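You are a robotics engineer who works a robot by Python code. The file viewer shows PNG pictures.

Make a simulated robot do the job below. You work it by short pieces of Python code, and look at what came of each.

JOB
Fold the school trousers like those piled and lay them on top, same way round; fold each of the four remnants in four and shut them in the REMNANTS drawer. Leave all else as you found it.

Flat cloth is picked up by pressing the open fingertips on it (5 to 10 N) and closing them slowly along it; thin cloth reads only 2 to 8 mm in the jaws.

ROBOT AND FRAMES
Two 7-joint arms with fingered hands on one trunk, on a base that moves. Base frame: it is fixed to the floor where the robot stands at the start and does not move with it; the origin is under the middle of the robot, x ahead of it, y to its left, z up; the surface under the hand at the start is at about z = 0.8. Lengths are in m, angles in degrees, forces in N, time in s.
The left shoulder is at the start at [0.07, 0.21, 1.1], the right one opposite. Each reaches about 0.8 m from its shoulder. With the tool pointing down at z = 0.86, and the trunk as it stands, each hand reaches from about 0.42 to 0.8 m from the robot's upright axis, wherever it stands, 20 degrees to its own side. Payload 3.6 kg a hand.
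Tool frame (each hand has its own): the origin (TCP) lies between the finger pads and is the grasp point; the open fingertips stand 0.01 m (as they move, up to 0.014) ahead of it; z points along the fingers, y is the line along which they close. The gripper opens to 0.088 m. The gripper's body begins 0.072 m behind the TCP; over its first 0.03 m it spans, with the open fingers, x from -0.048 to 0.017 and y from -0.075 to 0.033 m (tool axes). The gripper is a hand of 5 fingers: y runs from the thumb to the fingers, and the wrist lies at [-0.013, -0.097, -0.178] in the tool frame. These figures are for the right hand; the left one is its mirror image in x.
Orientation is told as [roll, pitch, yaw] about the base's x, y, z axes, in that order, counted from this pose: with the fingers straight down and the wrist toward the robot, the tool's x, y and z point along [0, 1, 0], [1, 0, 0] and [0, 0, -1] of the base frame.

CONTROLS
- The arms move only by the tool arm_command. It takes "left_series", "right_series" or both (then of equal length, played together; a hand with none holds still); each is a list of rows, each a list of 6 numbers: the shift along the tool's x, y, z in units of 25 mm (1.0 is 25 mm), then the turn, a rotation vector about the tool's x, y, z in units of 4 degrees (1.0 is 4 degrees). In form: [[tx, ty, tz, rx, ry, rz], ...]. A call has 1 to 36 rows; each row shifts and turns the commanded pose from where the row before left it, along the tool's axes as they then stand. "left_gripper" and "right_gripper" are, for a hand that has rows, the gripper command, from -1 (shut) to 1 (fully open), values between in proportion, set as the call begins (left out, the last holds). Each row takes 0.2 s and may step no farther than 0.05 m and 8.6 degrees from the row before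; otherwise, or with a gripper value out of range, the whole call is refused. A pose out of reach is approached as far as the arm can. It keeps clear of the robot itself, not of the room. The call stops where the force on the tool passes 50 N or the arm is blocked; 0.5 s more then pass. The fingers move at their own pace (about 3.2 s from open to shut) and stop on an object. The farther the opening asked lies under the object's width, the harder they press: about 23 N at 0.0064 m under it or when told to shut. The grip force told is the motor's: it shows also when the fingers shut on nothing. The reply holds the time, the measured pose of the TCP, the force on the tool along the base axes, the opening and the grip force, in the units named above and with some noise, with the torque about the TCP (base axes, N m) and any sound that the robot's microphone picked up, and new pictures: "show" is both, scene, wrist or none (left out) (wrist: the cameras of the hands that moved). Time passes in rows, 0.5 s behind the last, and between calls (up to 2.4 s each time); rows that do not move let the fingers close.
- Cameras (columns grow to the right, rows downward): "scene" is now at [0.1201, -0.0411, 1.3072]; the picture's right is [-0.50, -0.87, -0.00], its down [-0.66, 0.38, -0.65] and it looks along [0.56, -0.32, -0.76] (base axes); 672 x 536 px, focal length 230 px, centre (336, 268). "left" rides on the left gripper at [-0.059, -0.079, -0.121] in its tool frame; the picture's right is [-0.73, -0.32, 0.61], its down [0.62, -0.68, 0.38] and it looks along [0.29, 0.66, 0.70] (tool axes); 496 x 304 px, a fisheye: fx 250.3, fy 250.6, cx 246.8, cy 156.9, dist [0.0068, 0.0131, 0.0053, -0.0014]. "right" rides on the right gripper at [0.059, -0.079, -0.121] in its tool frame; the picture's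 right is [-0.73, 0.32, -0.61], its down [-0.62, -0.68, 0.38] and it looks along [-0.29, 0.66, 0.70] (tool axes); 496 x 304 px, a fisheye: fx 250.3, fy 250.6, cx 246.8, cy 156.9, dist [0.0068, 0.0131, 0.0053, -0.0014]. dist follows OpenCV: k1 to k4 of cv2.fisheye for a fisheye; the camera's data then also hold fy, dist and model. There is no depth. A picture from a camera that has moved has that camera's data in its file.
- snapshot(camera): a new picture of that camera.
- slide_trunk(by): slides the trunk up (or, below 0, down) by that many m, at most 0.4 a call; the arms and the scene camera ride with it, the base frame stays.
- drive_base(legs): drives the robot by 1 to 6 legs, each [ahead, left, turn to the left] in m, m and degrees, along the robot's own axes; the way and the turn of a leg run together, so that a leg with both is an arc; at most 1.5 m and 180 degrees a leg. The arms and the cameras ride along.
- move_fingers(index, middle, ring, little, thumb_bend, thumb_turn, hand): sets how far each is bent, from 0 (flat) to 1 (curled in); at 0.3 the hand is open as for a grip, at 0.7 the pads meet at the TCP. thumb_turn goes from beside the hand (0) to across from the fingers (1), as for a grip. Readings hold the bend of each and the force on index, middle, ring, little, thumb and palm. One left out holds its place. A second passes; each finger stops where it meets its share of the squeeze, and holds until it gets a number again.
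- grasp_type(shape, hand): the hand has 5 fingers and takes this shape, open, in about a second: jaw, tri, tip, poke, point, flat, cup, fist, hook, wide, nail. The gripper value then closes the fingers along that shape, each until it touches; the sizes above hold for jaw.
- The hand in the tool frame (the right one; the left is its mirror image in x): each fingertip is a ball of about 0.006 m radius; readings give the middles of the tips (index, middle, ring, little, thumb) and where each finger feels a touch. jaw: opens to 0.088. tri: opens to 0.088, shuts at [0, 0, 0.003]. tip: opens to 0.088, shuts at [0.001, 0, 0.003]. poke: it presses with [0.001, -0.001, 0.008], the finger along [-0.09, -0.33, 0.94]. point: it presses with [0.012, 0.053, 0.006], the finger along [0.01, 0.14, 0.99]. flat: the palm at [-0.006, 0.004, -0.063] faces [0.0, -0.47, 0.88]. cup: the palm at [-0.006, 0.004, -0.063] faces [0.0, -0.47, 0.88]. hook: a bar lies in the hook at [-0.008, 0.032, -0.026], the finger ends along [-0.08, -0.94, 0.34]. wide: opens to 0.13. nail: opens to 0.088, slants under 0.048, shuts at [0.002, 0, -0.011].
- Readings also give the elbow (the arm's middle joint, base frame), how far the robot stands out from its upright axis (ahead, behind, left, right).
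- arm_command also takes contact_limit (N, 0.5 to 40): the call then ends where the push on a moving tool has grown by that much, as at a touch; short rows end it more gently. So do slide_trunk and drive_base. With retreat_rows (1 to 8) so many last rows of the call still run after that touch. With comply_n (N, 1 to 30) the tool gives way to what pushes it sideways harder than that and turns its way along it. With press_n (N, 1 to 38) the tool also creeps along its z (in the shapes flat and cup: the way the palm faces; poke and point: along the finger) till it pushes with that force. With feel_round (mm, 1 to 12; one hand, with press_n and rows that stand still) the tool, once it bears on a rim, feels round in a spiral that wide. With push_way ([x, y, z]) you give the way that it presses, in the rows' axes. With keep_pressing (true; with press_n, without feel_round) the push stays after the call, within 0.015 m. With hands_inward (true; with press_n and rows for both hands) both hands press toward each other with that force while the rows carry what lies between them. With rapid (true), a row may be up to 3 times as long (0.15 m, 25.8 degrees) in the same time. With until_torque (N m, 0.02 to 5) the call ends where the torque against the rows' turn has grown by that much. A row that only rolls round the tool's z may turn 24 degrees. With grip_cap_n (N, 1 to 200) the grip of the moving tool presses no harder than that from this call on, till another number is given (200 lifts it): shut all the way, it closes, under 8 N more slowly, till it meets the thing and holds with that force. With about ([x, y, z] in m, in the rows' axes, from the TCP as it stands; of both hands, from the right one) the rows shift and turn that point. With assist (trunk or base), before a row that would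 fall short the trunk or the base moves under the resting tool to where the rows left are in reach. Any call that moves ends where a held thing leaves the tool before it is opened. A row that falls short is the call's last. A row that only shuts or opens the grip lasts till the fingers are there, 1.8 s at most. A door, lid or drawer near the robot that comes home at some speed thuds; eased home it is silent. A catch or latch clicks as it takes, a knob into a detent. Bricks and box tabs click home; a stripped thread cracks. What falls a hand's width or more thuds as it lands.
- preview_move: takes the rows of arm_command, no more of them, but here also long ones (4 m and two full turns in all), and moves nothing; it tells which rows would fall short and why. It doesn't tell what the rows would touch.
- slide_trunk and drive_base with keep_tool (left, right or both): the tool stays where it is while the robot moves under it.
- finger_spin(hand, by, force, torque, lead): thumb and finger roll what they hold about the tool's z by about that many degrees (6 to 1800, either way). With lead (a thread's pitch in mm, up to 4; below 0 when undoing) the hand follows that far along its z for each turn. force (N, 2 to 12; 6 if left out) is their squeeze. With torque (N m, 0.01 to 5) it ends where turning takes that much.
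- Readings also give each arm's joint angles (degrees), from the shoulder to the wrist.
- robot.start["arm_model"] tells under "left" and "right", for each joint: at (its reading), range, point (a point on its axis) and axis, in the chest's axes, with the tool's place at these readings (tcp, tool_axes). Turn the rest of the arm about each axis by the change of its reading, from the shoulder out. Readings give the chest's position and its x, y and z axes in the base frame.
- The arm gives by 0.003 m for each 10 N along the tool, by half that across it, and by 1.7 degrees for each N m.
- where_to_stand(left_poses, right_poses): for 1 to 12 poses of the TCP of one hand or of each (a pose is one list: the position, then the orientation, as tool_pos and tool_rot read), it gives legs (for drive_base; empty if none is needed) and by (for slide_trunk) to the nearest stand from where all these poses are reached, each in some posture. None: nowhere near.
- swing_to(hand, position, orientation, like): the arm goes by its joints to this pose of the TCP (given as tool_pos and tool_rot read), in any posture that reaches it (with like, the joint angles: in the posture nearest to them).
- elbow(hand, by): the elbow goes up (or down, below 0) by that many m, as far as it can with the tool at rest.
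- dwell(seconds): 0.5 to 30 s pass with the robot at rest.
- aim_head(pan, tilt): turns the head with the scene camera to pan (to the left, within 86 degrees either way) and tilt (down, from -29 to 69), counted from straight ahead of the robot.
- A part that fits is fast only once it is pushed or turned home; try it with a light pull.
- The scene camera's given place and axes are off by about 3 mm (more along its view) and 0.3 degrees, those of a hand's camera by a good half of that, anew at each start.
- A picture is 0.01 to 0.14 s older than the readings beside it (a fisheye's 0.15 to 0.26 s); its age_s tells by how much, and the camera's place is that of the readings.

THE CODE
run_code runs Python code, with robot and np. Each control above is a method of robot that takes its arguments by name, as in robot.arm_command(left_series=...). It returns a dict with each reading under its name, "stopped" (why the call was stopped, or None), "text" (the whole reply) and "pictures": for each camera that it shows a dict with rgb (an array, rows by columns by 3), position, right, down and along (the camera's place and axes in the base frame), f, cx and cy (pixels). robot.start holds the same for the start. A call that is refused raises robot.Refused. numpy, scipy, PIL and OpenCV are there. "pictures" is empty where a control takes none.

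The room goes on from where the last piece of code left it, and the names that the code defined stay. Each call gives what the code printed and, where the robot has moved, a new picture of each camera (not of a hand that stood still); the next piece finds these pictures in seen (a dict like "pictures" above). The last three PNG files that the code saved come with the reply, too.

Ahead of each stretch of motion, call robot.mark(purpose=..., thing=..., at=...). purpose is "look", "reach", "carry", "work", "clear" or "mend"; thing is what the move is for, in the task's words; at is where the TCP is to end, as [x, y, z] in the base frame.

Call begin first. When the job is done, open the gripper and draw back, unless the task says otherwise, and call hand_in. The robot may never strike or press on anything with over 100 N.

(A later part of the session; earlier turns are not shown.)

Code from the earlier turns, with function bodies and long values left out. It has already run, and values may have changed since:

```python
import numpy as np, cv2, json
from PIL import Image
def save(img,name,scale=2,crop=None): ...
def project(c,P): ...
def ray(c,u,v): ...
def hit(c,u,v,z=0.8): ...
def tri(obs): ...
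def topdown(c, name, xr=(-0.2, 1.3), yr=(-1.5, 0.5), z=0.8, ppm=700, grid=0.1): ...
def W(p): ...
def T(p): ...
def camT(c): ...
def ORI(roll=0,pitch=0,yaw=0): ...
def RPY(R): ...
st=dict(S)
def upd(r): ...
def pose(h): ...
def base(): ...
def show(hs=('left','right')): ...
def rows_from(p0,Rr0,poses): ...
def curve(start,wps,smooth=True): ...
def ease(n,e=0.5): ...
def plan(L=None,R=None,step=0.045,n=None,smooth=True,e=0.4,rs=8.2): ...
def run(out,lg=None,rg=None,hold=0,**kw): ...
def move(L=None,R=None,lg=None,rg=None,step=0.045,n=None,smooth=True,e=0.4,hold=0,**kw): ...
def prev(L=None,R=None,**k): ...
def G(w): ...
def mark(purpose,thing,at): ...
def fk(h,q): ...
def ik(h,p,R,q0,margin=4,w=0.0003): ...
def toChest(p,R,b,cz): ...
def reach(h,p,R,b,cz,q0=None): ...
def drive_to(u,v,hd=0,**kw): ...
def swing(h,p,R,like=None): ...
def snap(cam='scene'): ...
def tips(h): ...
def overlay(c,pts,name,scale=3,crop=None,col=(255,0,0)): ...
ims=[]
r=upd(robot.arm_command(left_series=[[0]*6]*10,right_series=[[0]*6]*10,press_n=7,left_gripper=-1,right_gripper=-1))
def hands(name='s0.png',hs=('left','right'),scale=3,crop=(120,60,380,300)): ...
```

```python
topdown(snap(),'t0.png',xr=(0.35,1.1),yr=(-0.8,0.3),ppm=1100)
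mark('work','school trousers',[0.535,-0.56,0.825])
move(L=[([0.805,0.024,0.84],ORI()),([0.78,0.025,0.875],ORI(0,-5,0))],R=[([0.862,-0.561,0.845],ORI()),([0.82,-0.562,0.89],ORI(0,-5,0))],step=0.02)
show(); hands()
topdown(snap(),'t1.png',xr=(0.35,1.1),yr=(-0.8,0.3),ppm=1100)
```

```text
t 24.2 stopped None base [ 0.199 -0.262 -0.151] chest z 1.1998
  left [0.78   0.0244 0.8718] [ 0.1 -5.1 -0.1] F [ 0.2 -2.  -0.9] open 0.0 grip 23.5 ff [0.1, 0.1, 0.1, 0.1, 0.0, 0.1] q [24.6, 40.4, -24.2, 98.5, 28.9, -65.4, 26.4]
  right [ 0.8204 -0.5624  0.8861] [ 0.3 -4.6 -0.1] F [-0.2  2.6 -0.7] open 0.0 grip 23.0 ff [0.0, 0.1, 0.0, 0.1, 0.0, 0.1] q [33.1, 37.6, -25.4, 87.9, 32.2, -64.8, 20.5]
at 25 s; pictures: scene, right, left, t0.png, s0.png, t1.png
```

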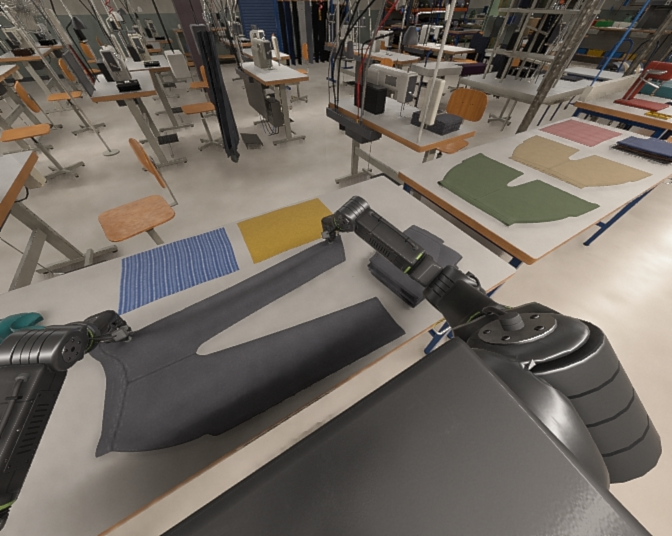

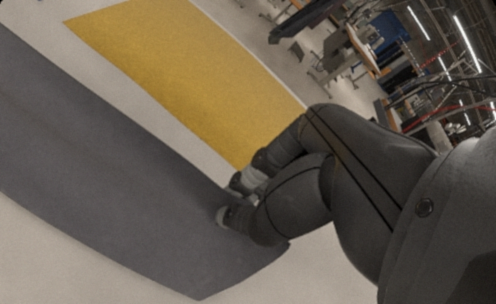

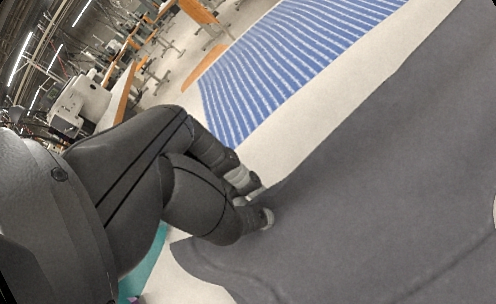

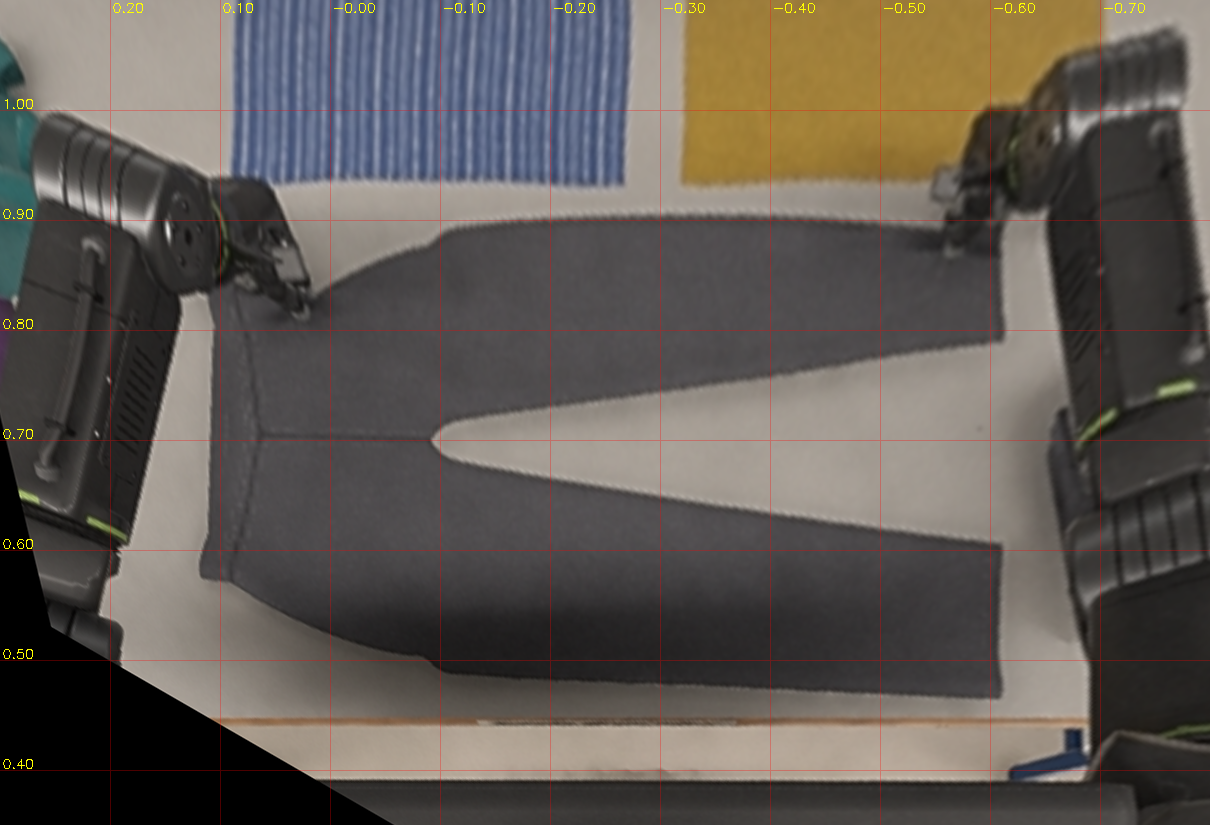

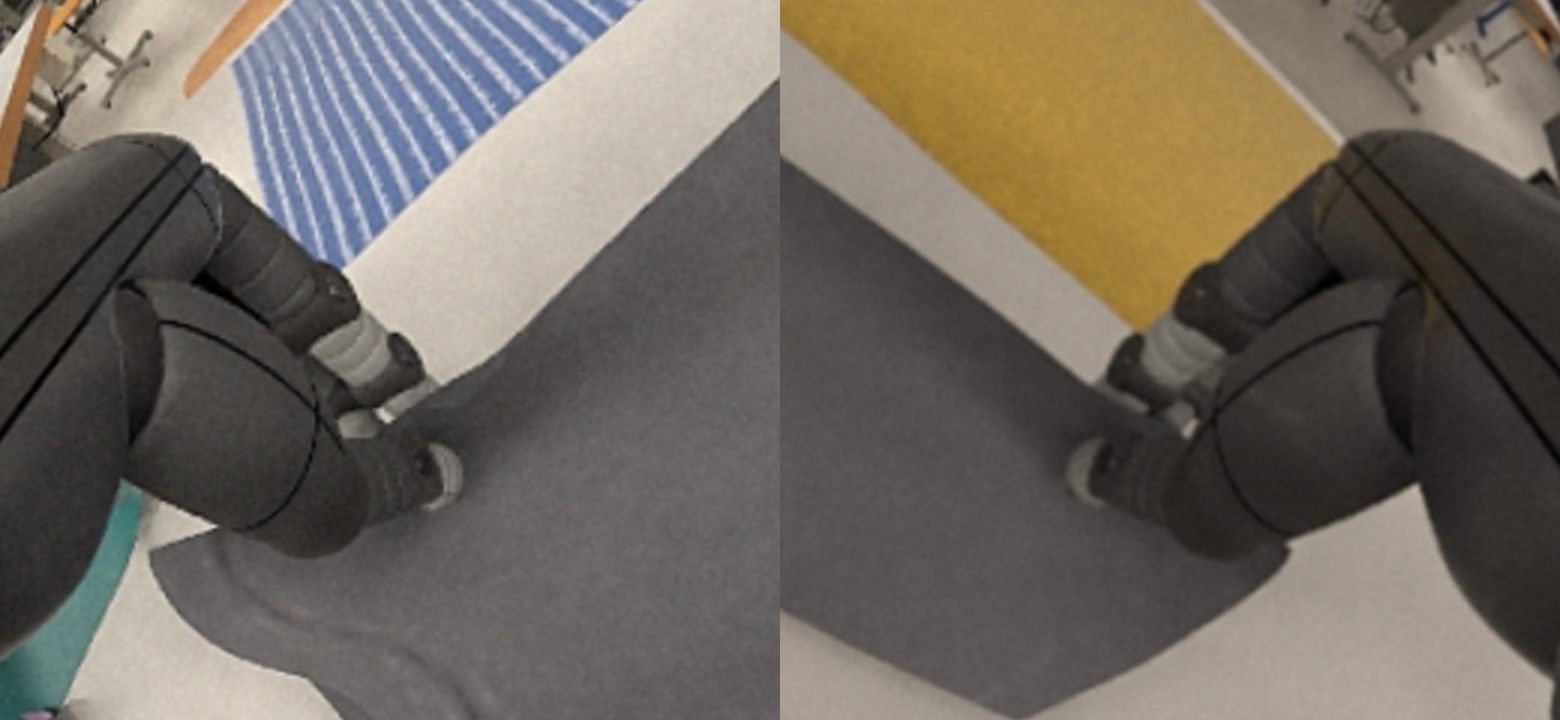

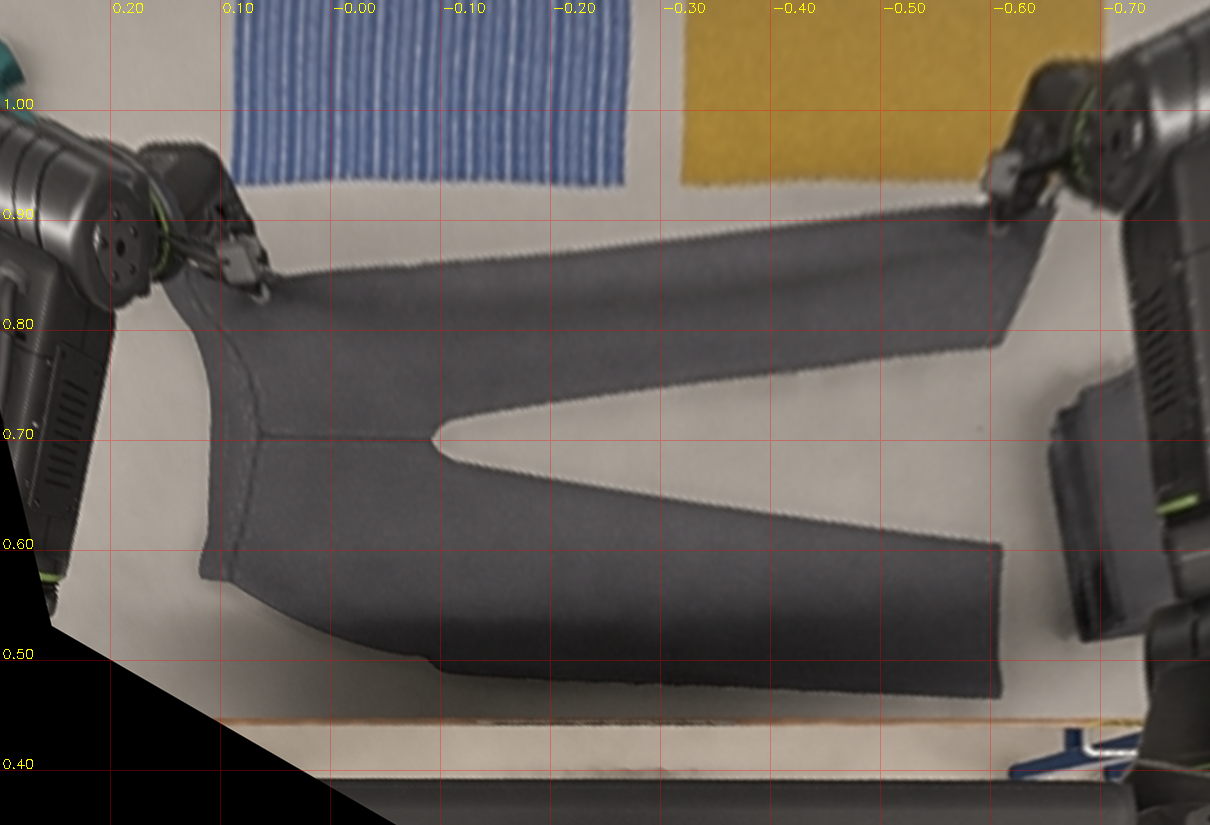

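```python
Lw=[([0.70,0.023,0.905],ORI(0,-10,0)),([0.648,0.023,0.892],ORI(0,-15,0)),([0.615,0.023,0.855],ORI(0,-20,0))]
Rw=[([0.70,-0.561,0.925],ORI(0,-10,0)),([0.61,-0.561,0.905],ORI(0,-15,0)),([0.555,-0.56,0.855],ORI(0,-20,0))]
r=prev(L=Lw,R=Rw,step=0.025)
if 'every row' in r['text']:
    move(L=Lw,R=Rw,step=0.025)
    show(); hands()
    topdown(snap(),'t1.png',xr=(0.35,1.1),yr=(-0.8,0.3),ppm=1100)
```

```text
15 rows: every row is in reach
left fingertips at the last pose, as now bent (base frame): [[0.584, -0.202, 0.853], [0.588, -0.187, 0.852], [0.591, -0.175, 0.856], [0.593, -0.161, 0.865], [0.573, -0.192, 0.849]]
right fingertips at the last pose, as now bent (base frame): [[0.323, -0.717, 0.852], [0.319, -0.728, 0.852], [0.311, -0.743, 0.853], [0.305, -0.754, 0.864], [0.31, -0.717, 0.848]]
t 28.9 stopped None base [ 0.199 -0.262 -0.151] chest z 1.2
  left [0.6143 0.0242 0.8566] [ -0.3 -19.6  -0.1] F [-0.1 -2.7 -0.2] open 0.0 grip 23.1 ff [0.1, 0.0, 0.1, 0.0, 0.0, 0.0] q [-26.5, 47.6, -3.0, 131.8, 3.1, -46.3, 45.7]
  right [ 0.5548 -0.5609  0.8542] [ -0.1 -20.    0.4] F [ 0.2  1.9 -0.5] open 0.0 grip 23.1 ff [0.0, 0.1, 0.1, 0.0, 0.1, 0.1] q [-44.9, 42.3, 8.7, 137.9, 1.3, -38.8, 41.7]
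at 29 s; pictures: scene, right, left, s0.png, t1.png
```

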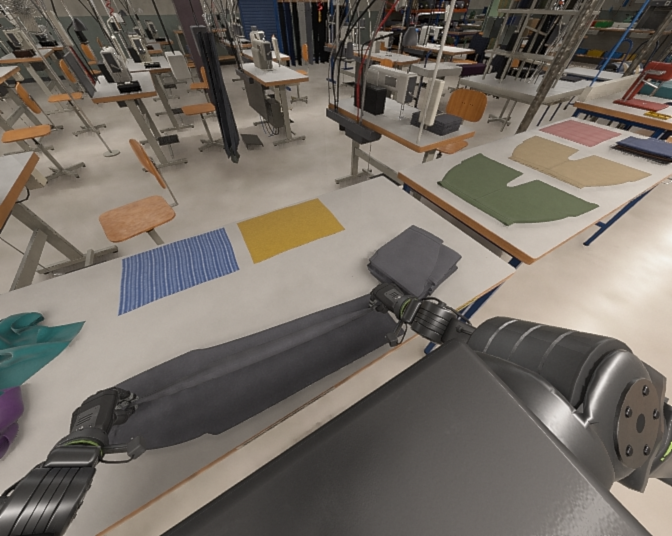

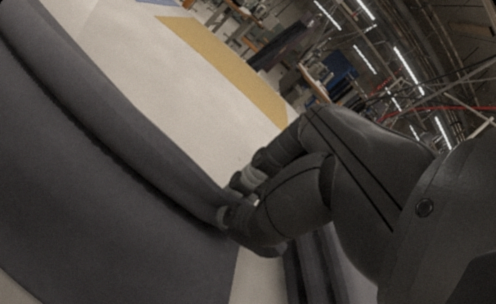

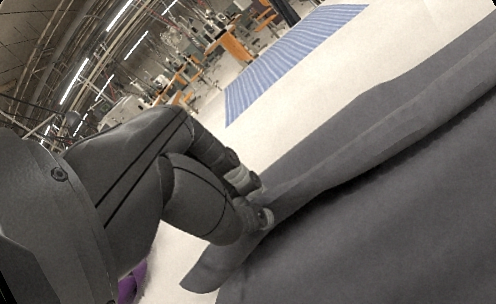

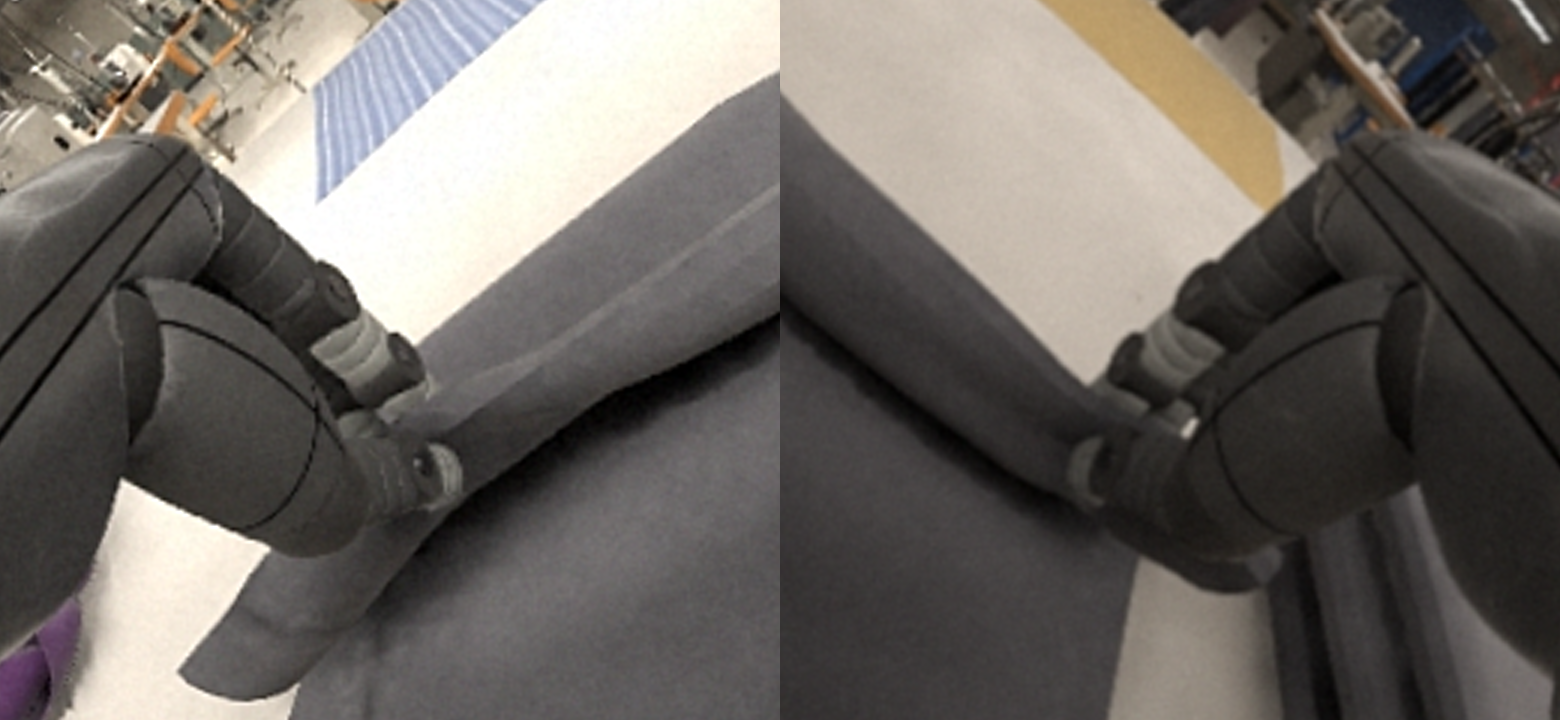

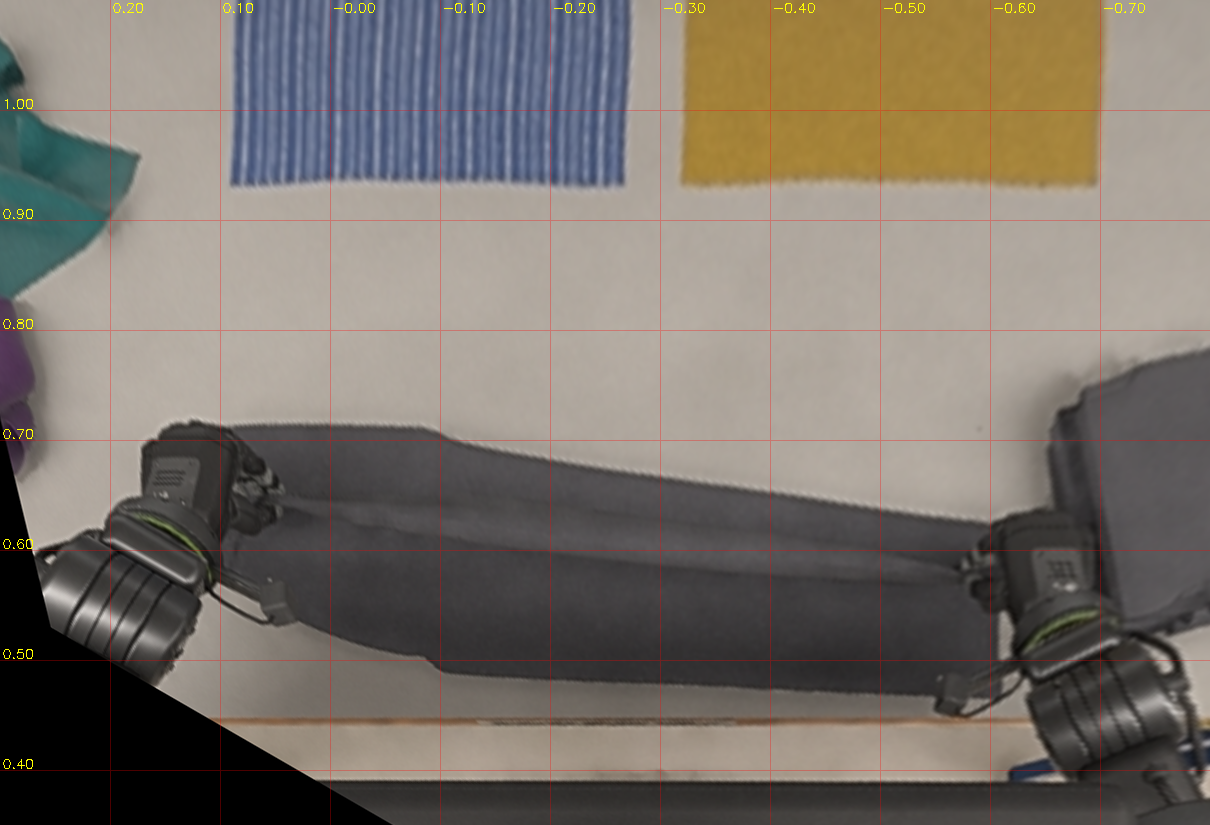

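```python
def avg(cam='scene',n=4):
    cs=[snap(cam) for i in range(n)]; c=dict(cs[-1]); c['rgb']=np.mean([x['rgb'] for x in cs],0).round().astype(np.uint8); return c
def boost(im,lo=20,hi=150): return np.clip((im.astype(float)-lo)*255/(hi-lo),0,255).astype(np.uint8)
cs=avg(); pile2=cs
save(boost(cs['rgb']),'s0.png',10,(355,215,470,315))
save(boost(cs['rgb']),'s1.png',4,(70,280,430,460))
a=overlay(avg('left'),[],None,2.2); b=overlay(avg('right'),[],None,2.2)
Image.fromarray(np.vstack([boost(a,20,200),boost(b,10,140)])).save('s2.png')
```

```text
at 29 s; pictures: s0.png, s1.png, s2.png
```

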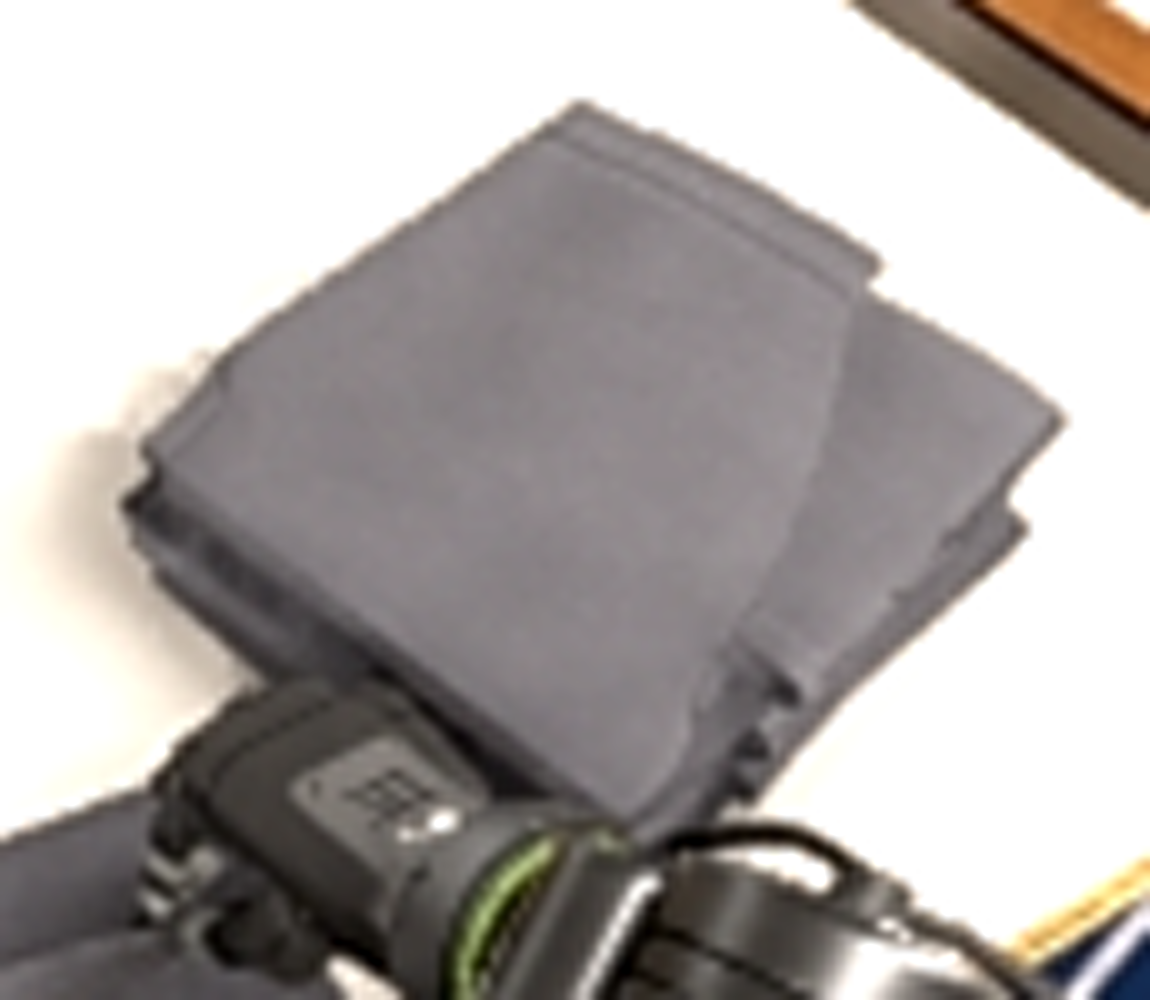

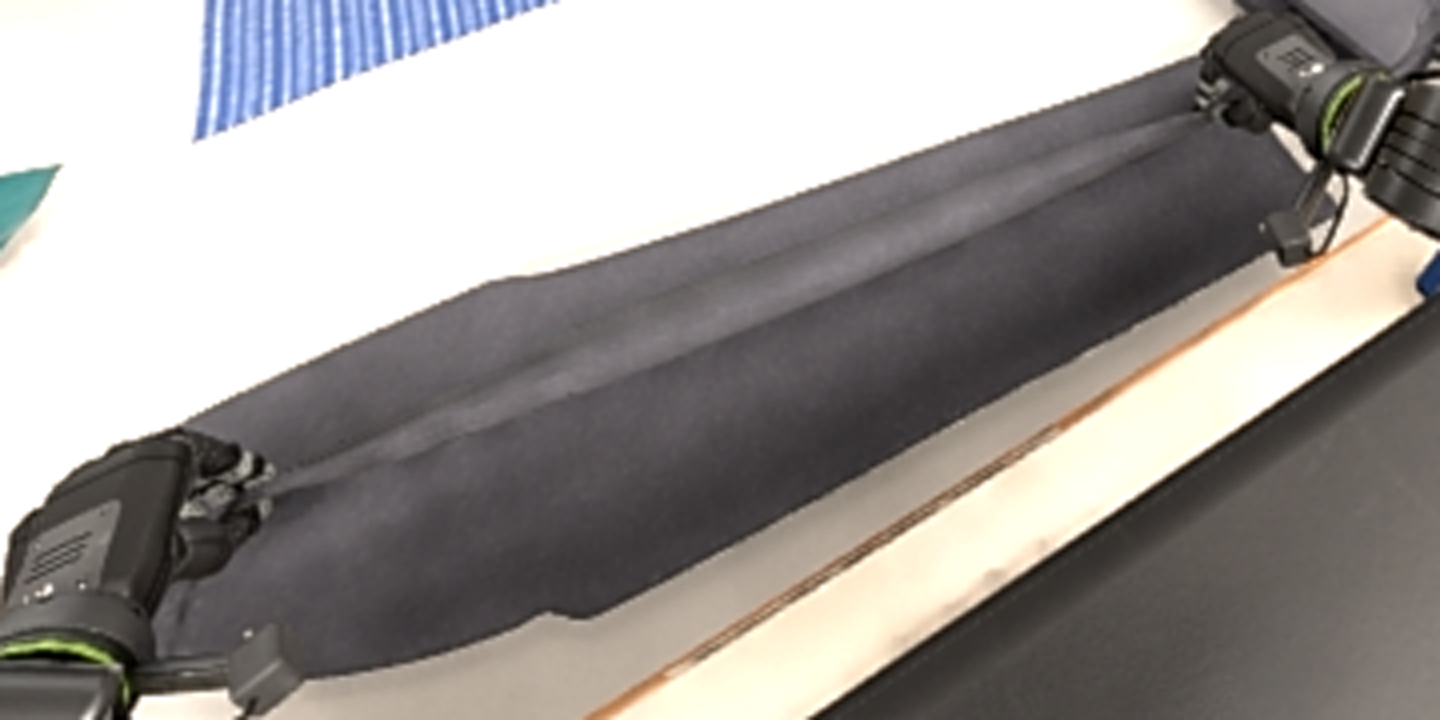

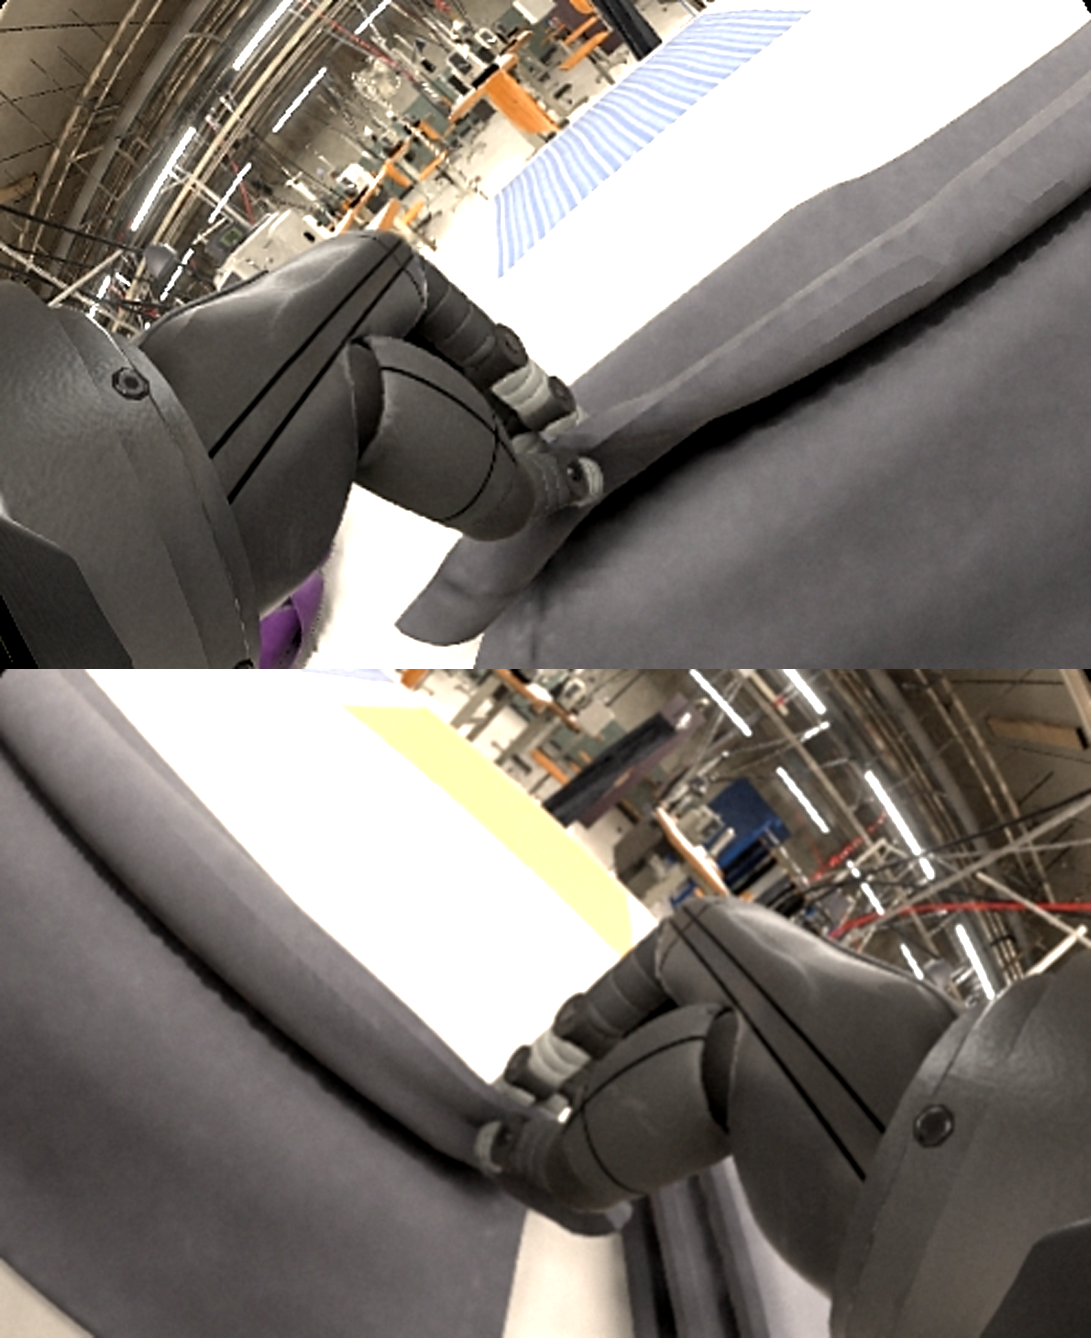

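```python
Lw=[([0.598,0.021,0.848],ORI(0,-52,0))]
Rw=[([0.535,-0.558,0.848],ORI(0,-52,0))]
r=prev(L=Lw,R=Rw,step=0.025)
if 'every row' in r['text']:
    move(L=Lw,R=Rw,step=0.025)
    show(); 
    cs=avg()
    save(boost(cs['rgb']),'s1.png',4,(70,280,430,480))
    a=overlay(avg('left'),[],None,2.2); b=overlay(avg('right'),[],None,2.2)
    Image.fromarray(np.vstack([boost(a,20,200),boost(b,10,140)])).save('s2.png')
    topdown(cs,'t1.png',xr=(0.35,1.1),yr=(-0.8,0.3),ppm=1100)
```

```text
5 rows: every row is in reach
left fingertips at the last pose, as now bent (base frame): [[0.568, -0.199, 0.846], [0.574, -0.185, 0.845], [0.575, -0.172, 0.847], [0.573, -0.157, 0.854], [0.562, -0.192, 0.835]]
right fingertips at the last pose, as now bent (base frame): [[0.307, -0.708, 0.847], [0.303, -0.719, 0.847], [0.294, -0.734, 0.846], [0.283, -0.742, 0.855], [0.297, -0.71, 0.838]]
t 31.5 stopped None base [ 0.199 -0.262 -0.151] chest z 1.2
  left [0.5991 0.0212 0.8475] [  0.2 -51.9  -0.2] F [-1.3 -2.7  0.7] open 0.0 grip 22.8 ff [0.0, 0.1, 0.0, 0.1, 0.0, 0.0] q [-36.4, 9.4, 10.7, 118.8, -29.5, 6.9, 43.0]
  right [ 0.5358 -0.5586  0.8478] [ -0.3 -52.    0.1] F [ 1.3  0.8 -1.2] open 0.0 grip 23.0 ff [0.0, 0.0, 0.1, 0.0, 0.0, 0.0] q [-47.9, 7.4, 15.2, 122.2, -19.5, 15.2, 34.7]
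at 31 s; pictures: scene, right, left, s1.png, s2.png, t1.png
```

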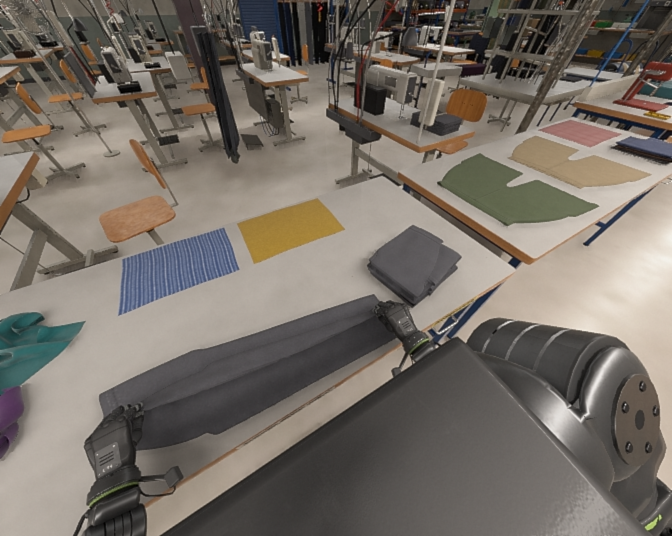

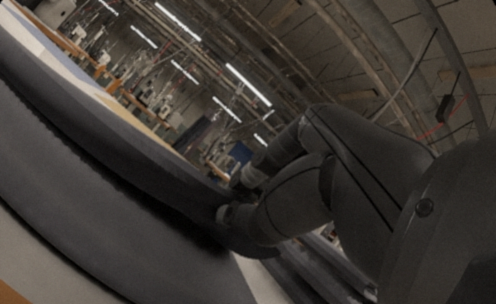

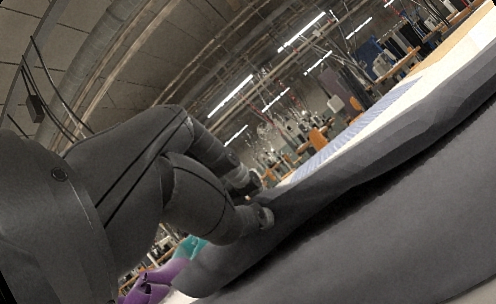

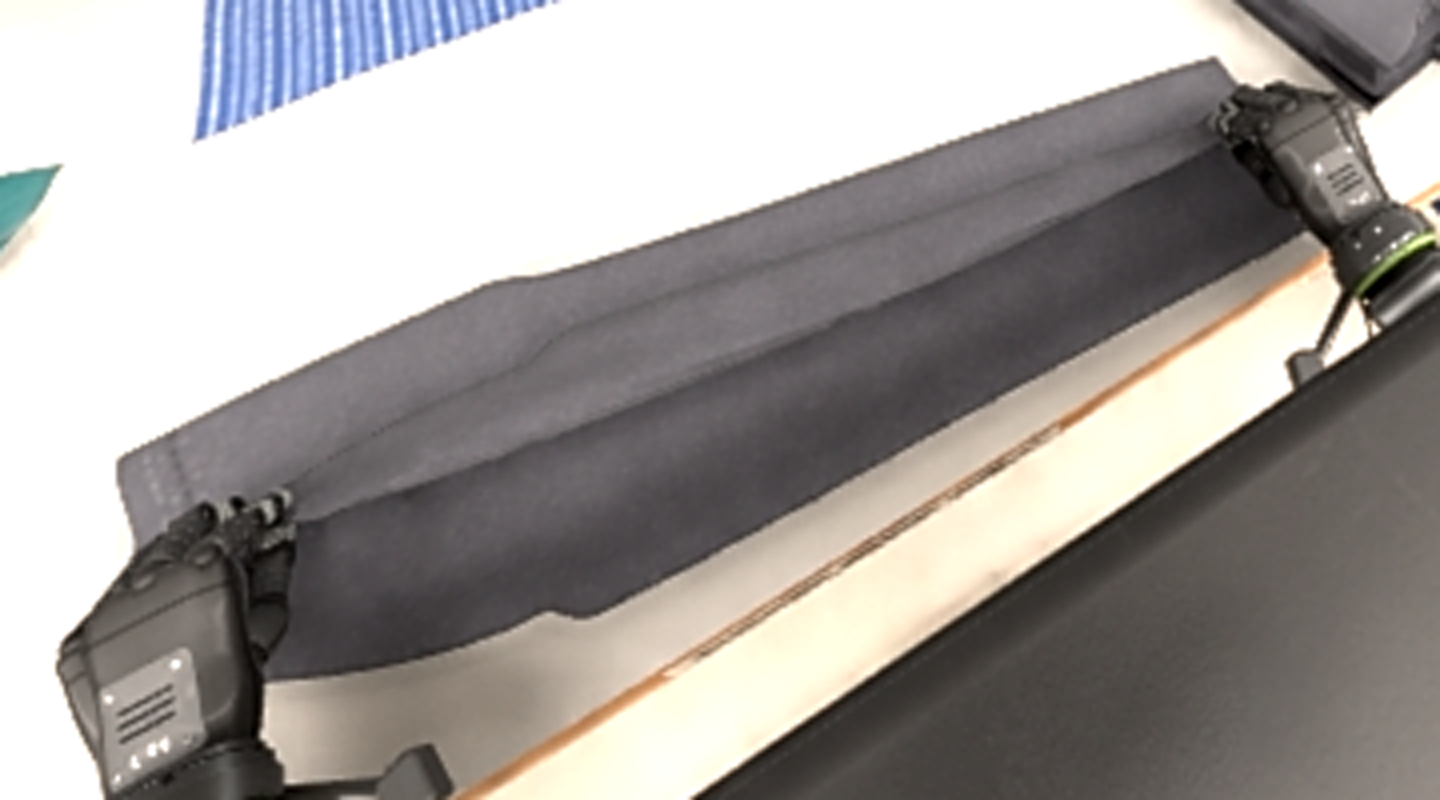

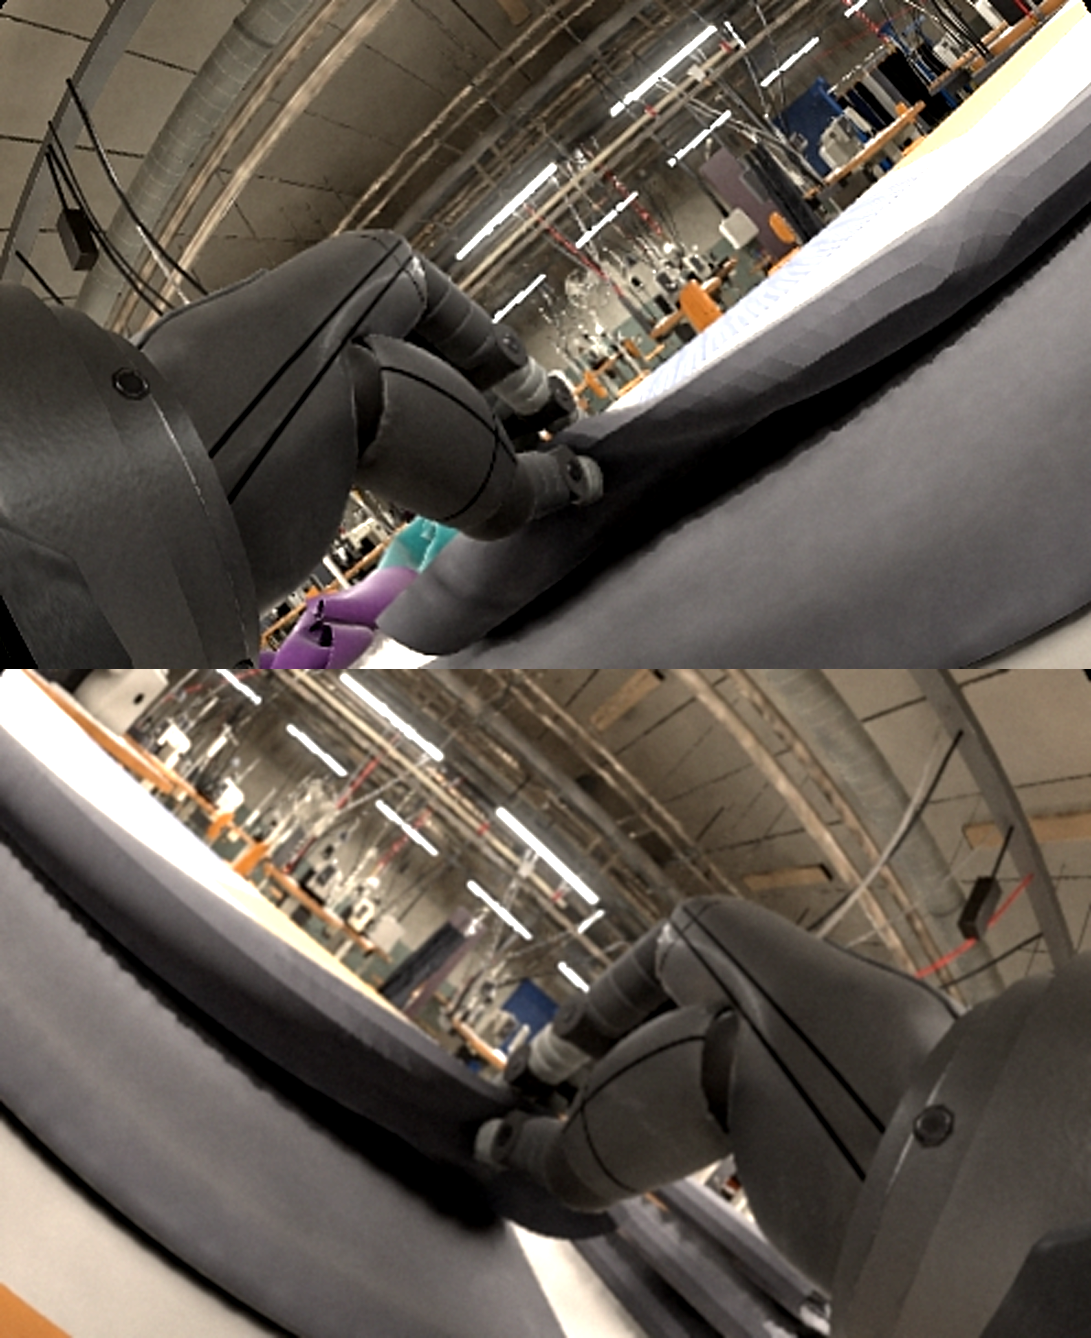

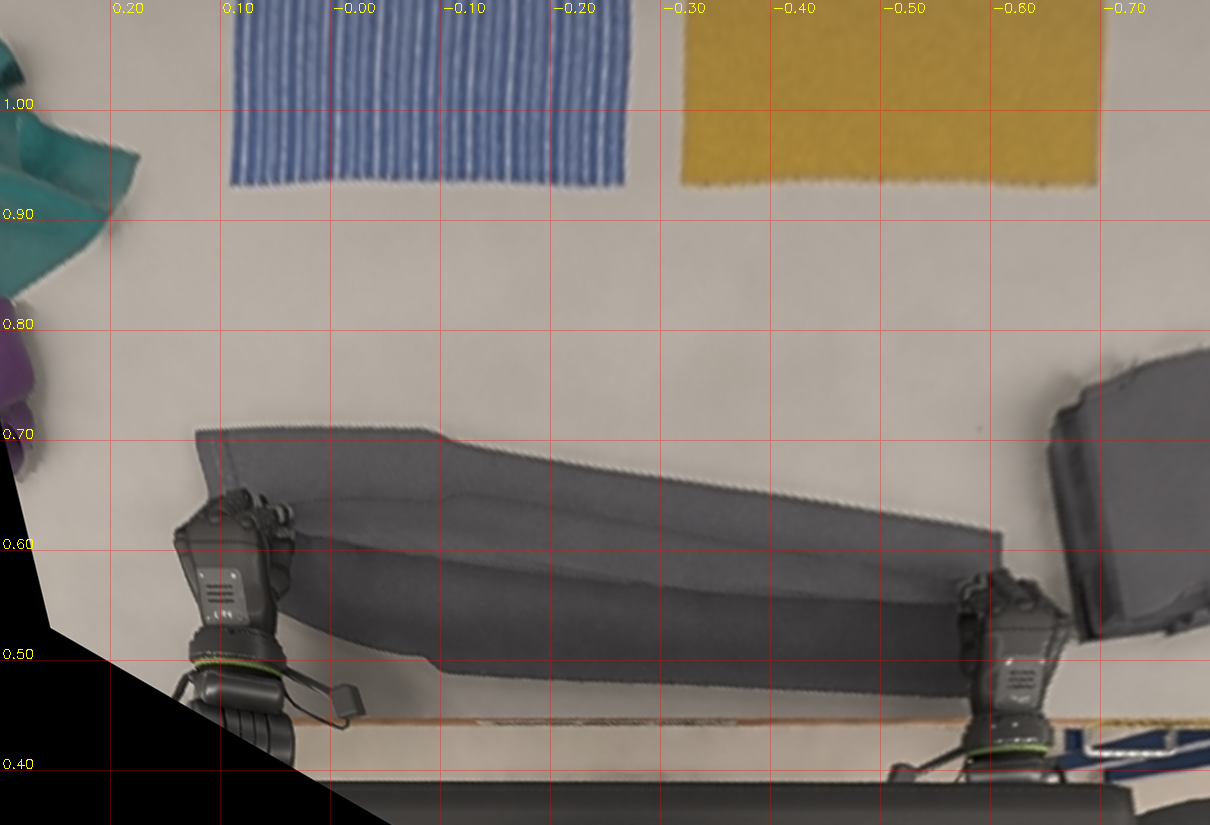

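```python
mark('clear','school trousers',[0.50,-0.56,0.92])
r=upd(robot.arm_command(left_series=[[0]*6]*4,right_series=[[0]*6]*4,left_gripper=G(0.036),right_gripper=G(0.036)))
topdown(avg(),'t0.png',xr=(0.35,0.9),yr=(-0.8,0.3),ppm=1100)
Lw=[([0.555,0.021,0.852],ORI(0,-50,0)),([0.53,0.03,0.91],ORI(0,-35,0))]
Rw=[([0.495,-0.558,0.852],ORI(0,-50,0)),([0.50,-0.565,0.91],ORI(0,-30,0))]
r=prev(L=Lw,R=Rw,step=0.025)
print(r['text'])
```

```text
7 rows: left hand would fall short: row 7 (row 7: joint 4 at its end (1 is at the shoulder); short by 0.005 m and 1.0 degrees; the last pose is in reach with the trunk moved by 0.05 m; with assist the robot looks for a place from which the rows are in reach)
right hand would fall short: row 6, 7 (row 6: joint 4 at its end (1 is at the shoulder); short by 0.004 m and 1.0 degrees; the last pose is in reach with the trunk moved by 0.05 m; with assist the robot looks for a place from which the rows are in reach)
left fingertips at the last pose, as now bent (base frame): [[0.525, -0.173, 0.92], [0.529, -0.16, 0.921], [0.533, -0.146, 0.923], [0.533, -0.133, 0.933], [0.489, -0.154, 0.893]]
right fingertips at the last pose, as now bent (base frame): [[0.289, -0.708, 0.919], [0.284, -0.722, 0.919], [0.277, -0.734, 0.922], [0.271, -0.744, 0.932], [0.247, -0.698, 0.895]]
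left hand would fall short: row 7 (row 7: joint 4 at its end (1 is at the shoulder); short by 0.005 m and 1.0 degrees; the last pose is in reach with the trunk moved by 0.05 m; with assist the robot looks for a place from which the rows are in reach)
right hand would fall short: row 6, 7 (row 6: joint 4 at its end (1 is at the shoulder); short by 0.004 m and 1.0 degrees; the last pose is in reach with the trunk moved by 0.05 m; with assist the robot looks for a place from which the rows are in reach)
left fingertips at the last pose, as now bent (base frame): [[0.525, -0.173, 0.92], [0.529, -0.16, 0.921], [0.533, -0.146, 0.923], [0.533, -0.133, 0.933], [0.489, -0.154, 0.893]]
right fingertips at the last pose, as now bent (base frame): [[0.289, -0.708, 0.919], [0.284, -0.722, 0.919], [0.277, -0.734, 0.922], [0.271, -0.744, 0.932], [0.247, -0.698, 0.895]]
at 33 s; pictures: scene, right, left, t0.png
```

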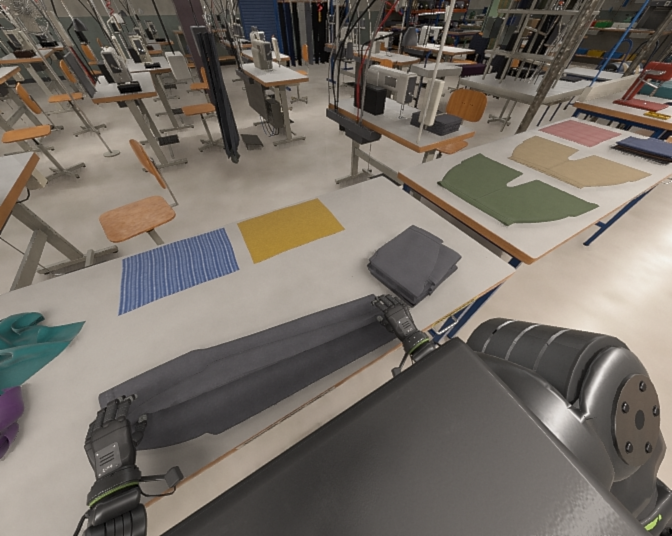

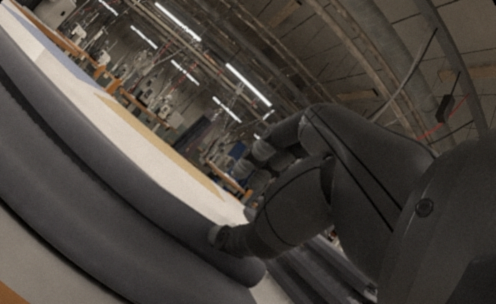

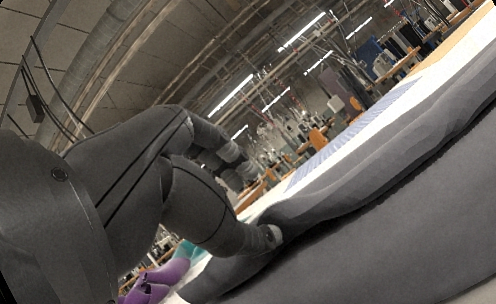

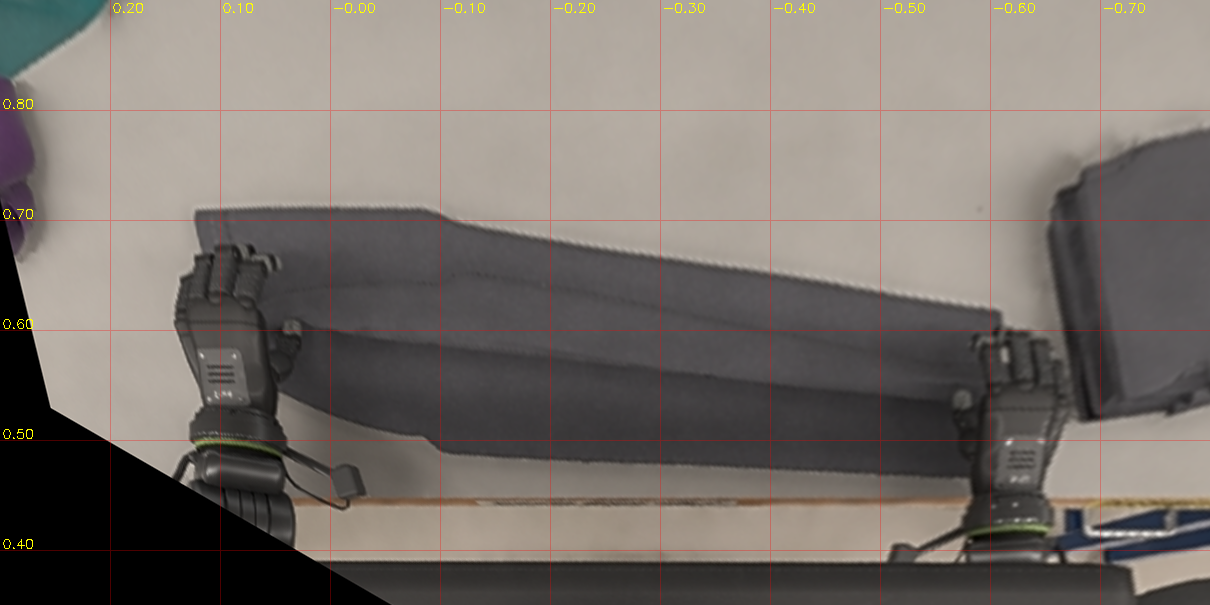

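```python
Lw=[([0.545,0.021,0.852],ORI(0,-52,0)),([0.52,0.03,0.885],ORI(0,-50,0))]
Rw=[([0.485,-0.558,0.852],ORI(0,-52,0)),([0.475,-0.565,0.885],ORI(0,-50,0))]
r=prev(L=Lw,R=Rw,step=0.025)
if 'every row' in r['text']:
    move(L=Lw,R=Rw,step=0.025,hold=2); show()
    cs=avg(); cs['rgb']=boost(cs['rgb'],20,170)
    topdown(cs,'t0.png',xr=(0.35,0.9),yr=(-0.8,0.3),ppm=1300)
```

```text
5 rows: every row is in reach
left fingertips at the last pose, as now bent (base frame): [[0.512, -0.168, 0.9], [0.516, -0.155, 0.901], [0.519, -0.141, 0.903], [0.518, -0.127, 0.911], [0.484, -0.152, 0.863]]
right fingertips at the last pose, as now bent (base frame): [[0.261, -0.698, 0.901], [0.256, -0.711, 0.901], [0.249, -0.723, 0.903], [0.239, -0.732, 0.912], [0.23, -0.691, 0.864]]
t 35.2 stopped None base [ 0.199 -0.262 -0.151] chest z 1.1999
  left [0.5193 0.0297 0.8846] [  0.1 -50.3  -0.1] F [-1.4 -3.   0.1] open 0.036 grip 0.0 ff [0.1, 0.0, 0.0, 0.0, 0.0, 0.0] q [-54.0, 8.1, 16.7, 132.1, -26.6, 9.6, 44.2]
  right [ 0.4747 -0.5642  0.8849] [  0.1 -50.4  -0.4] F [ 1.   0.5 -1.4] open 0.0353 grip 0.1 ff [0.0, 0.0, 0.1, 0.0, 0.0, 0.1] q [-62.3, 5.8, 20.1, 132.3, -16.7, 18.0, 36.3]
at 35 s; pictures: scene, right, left, t0.png
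```

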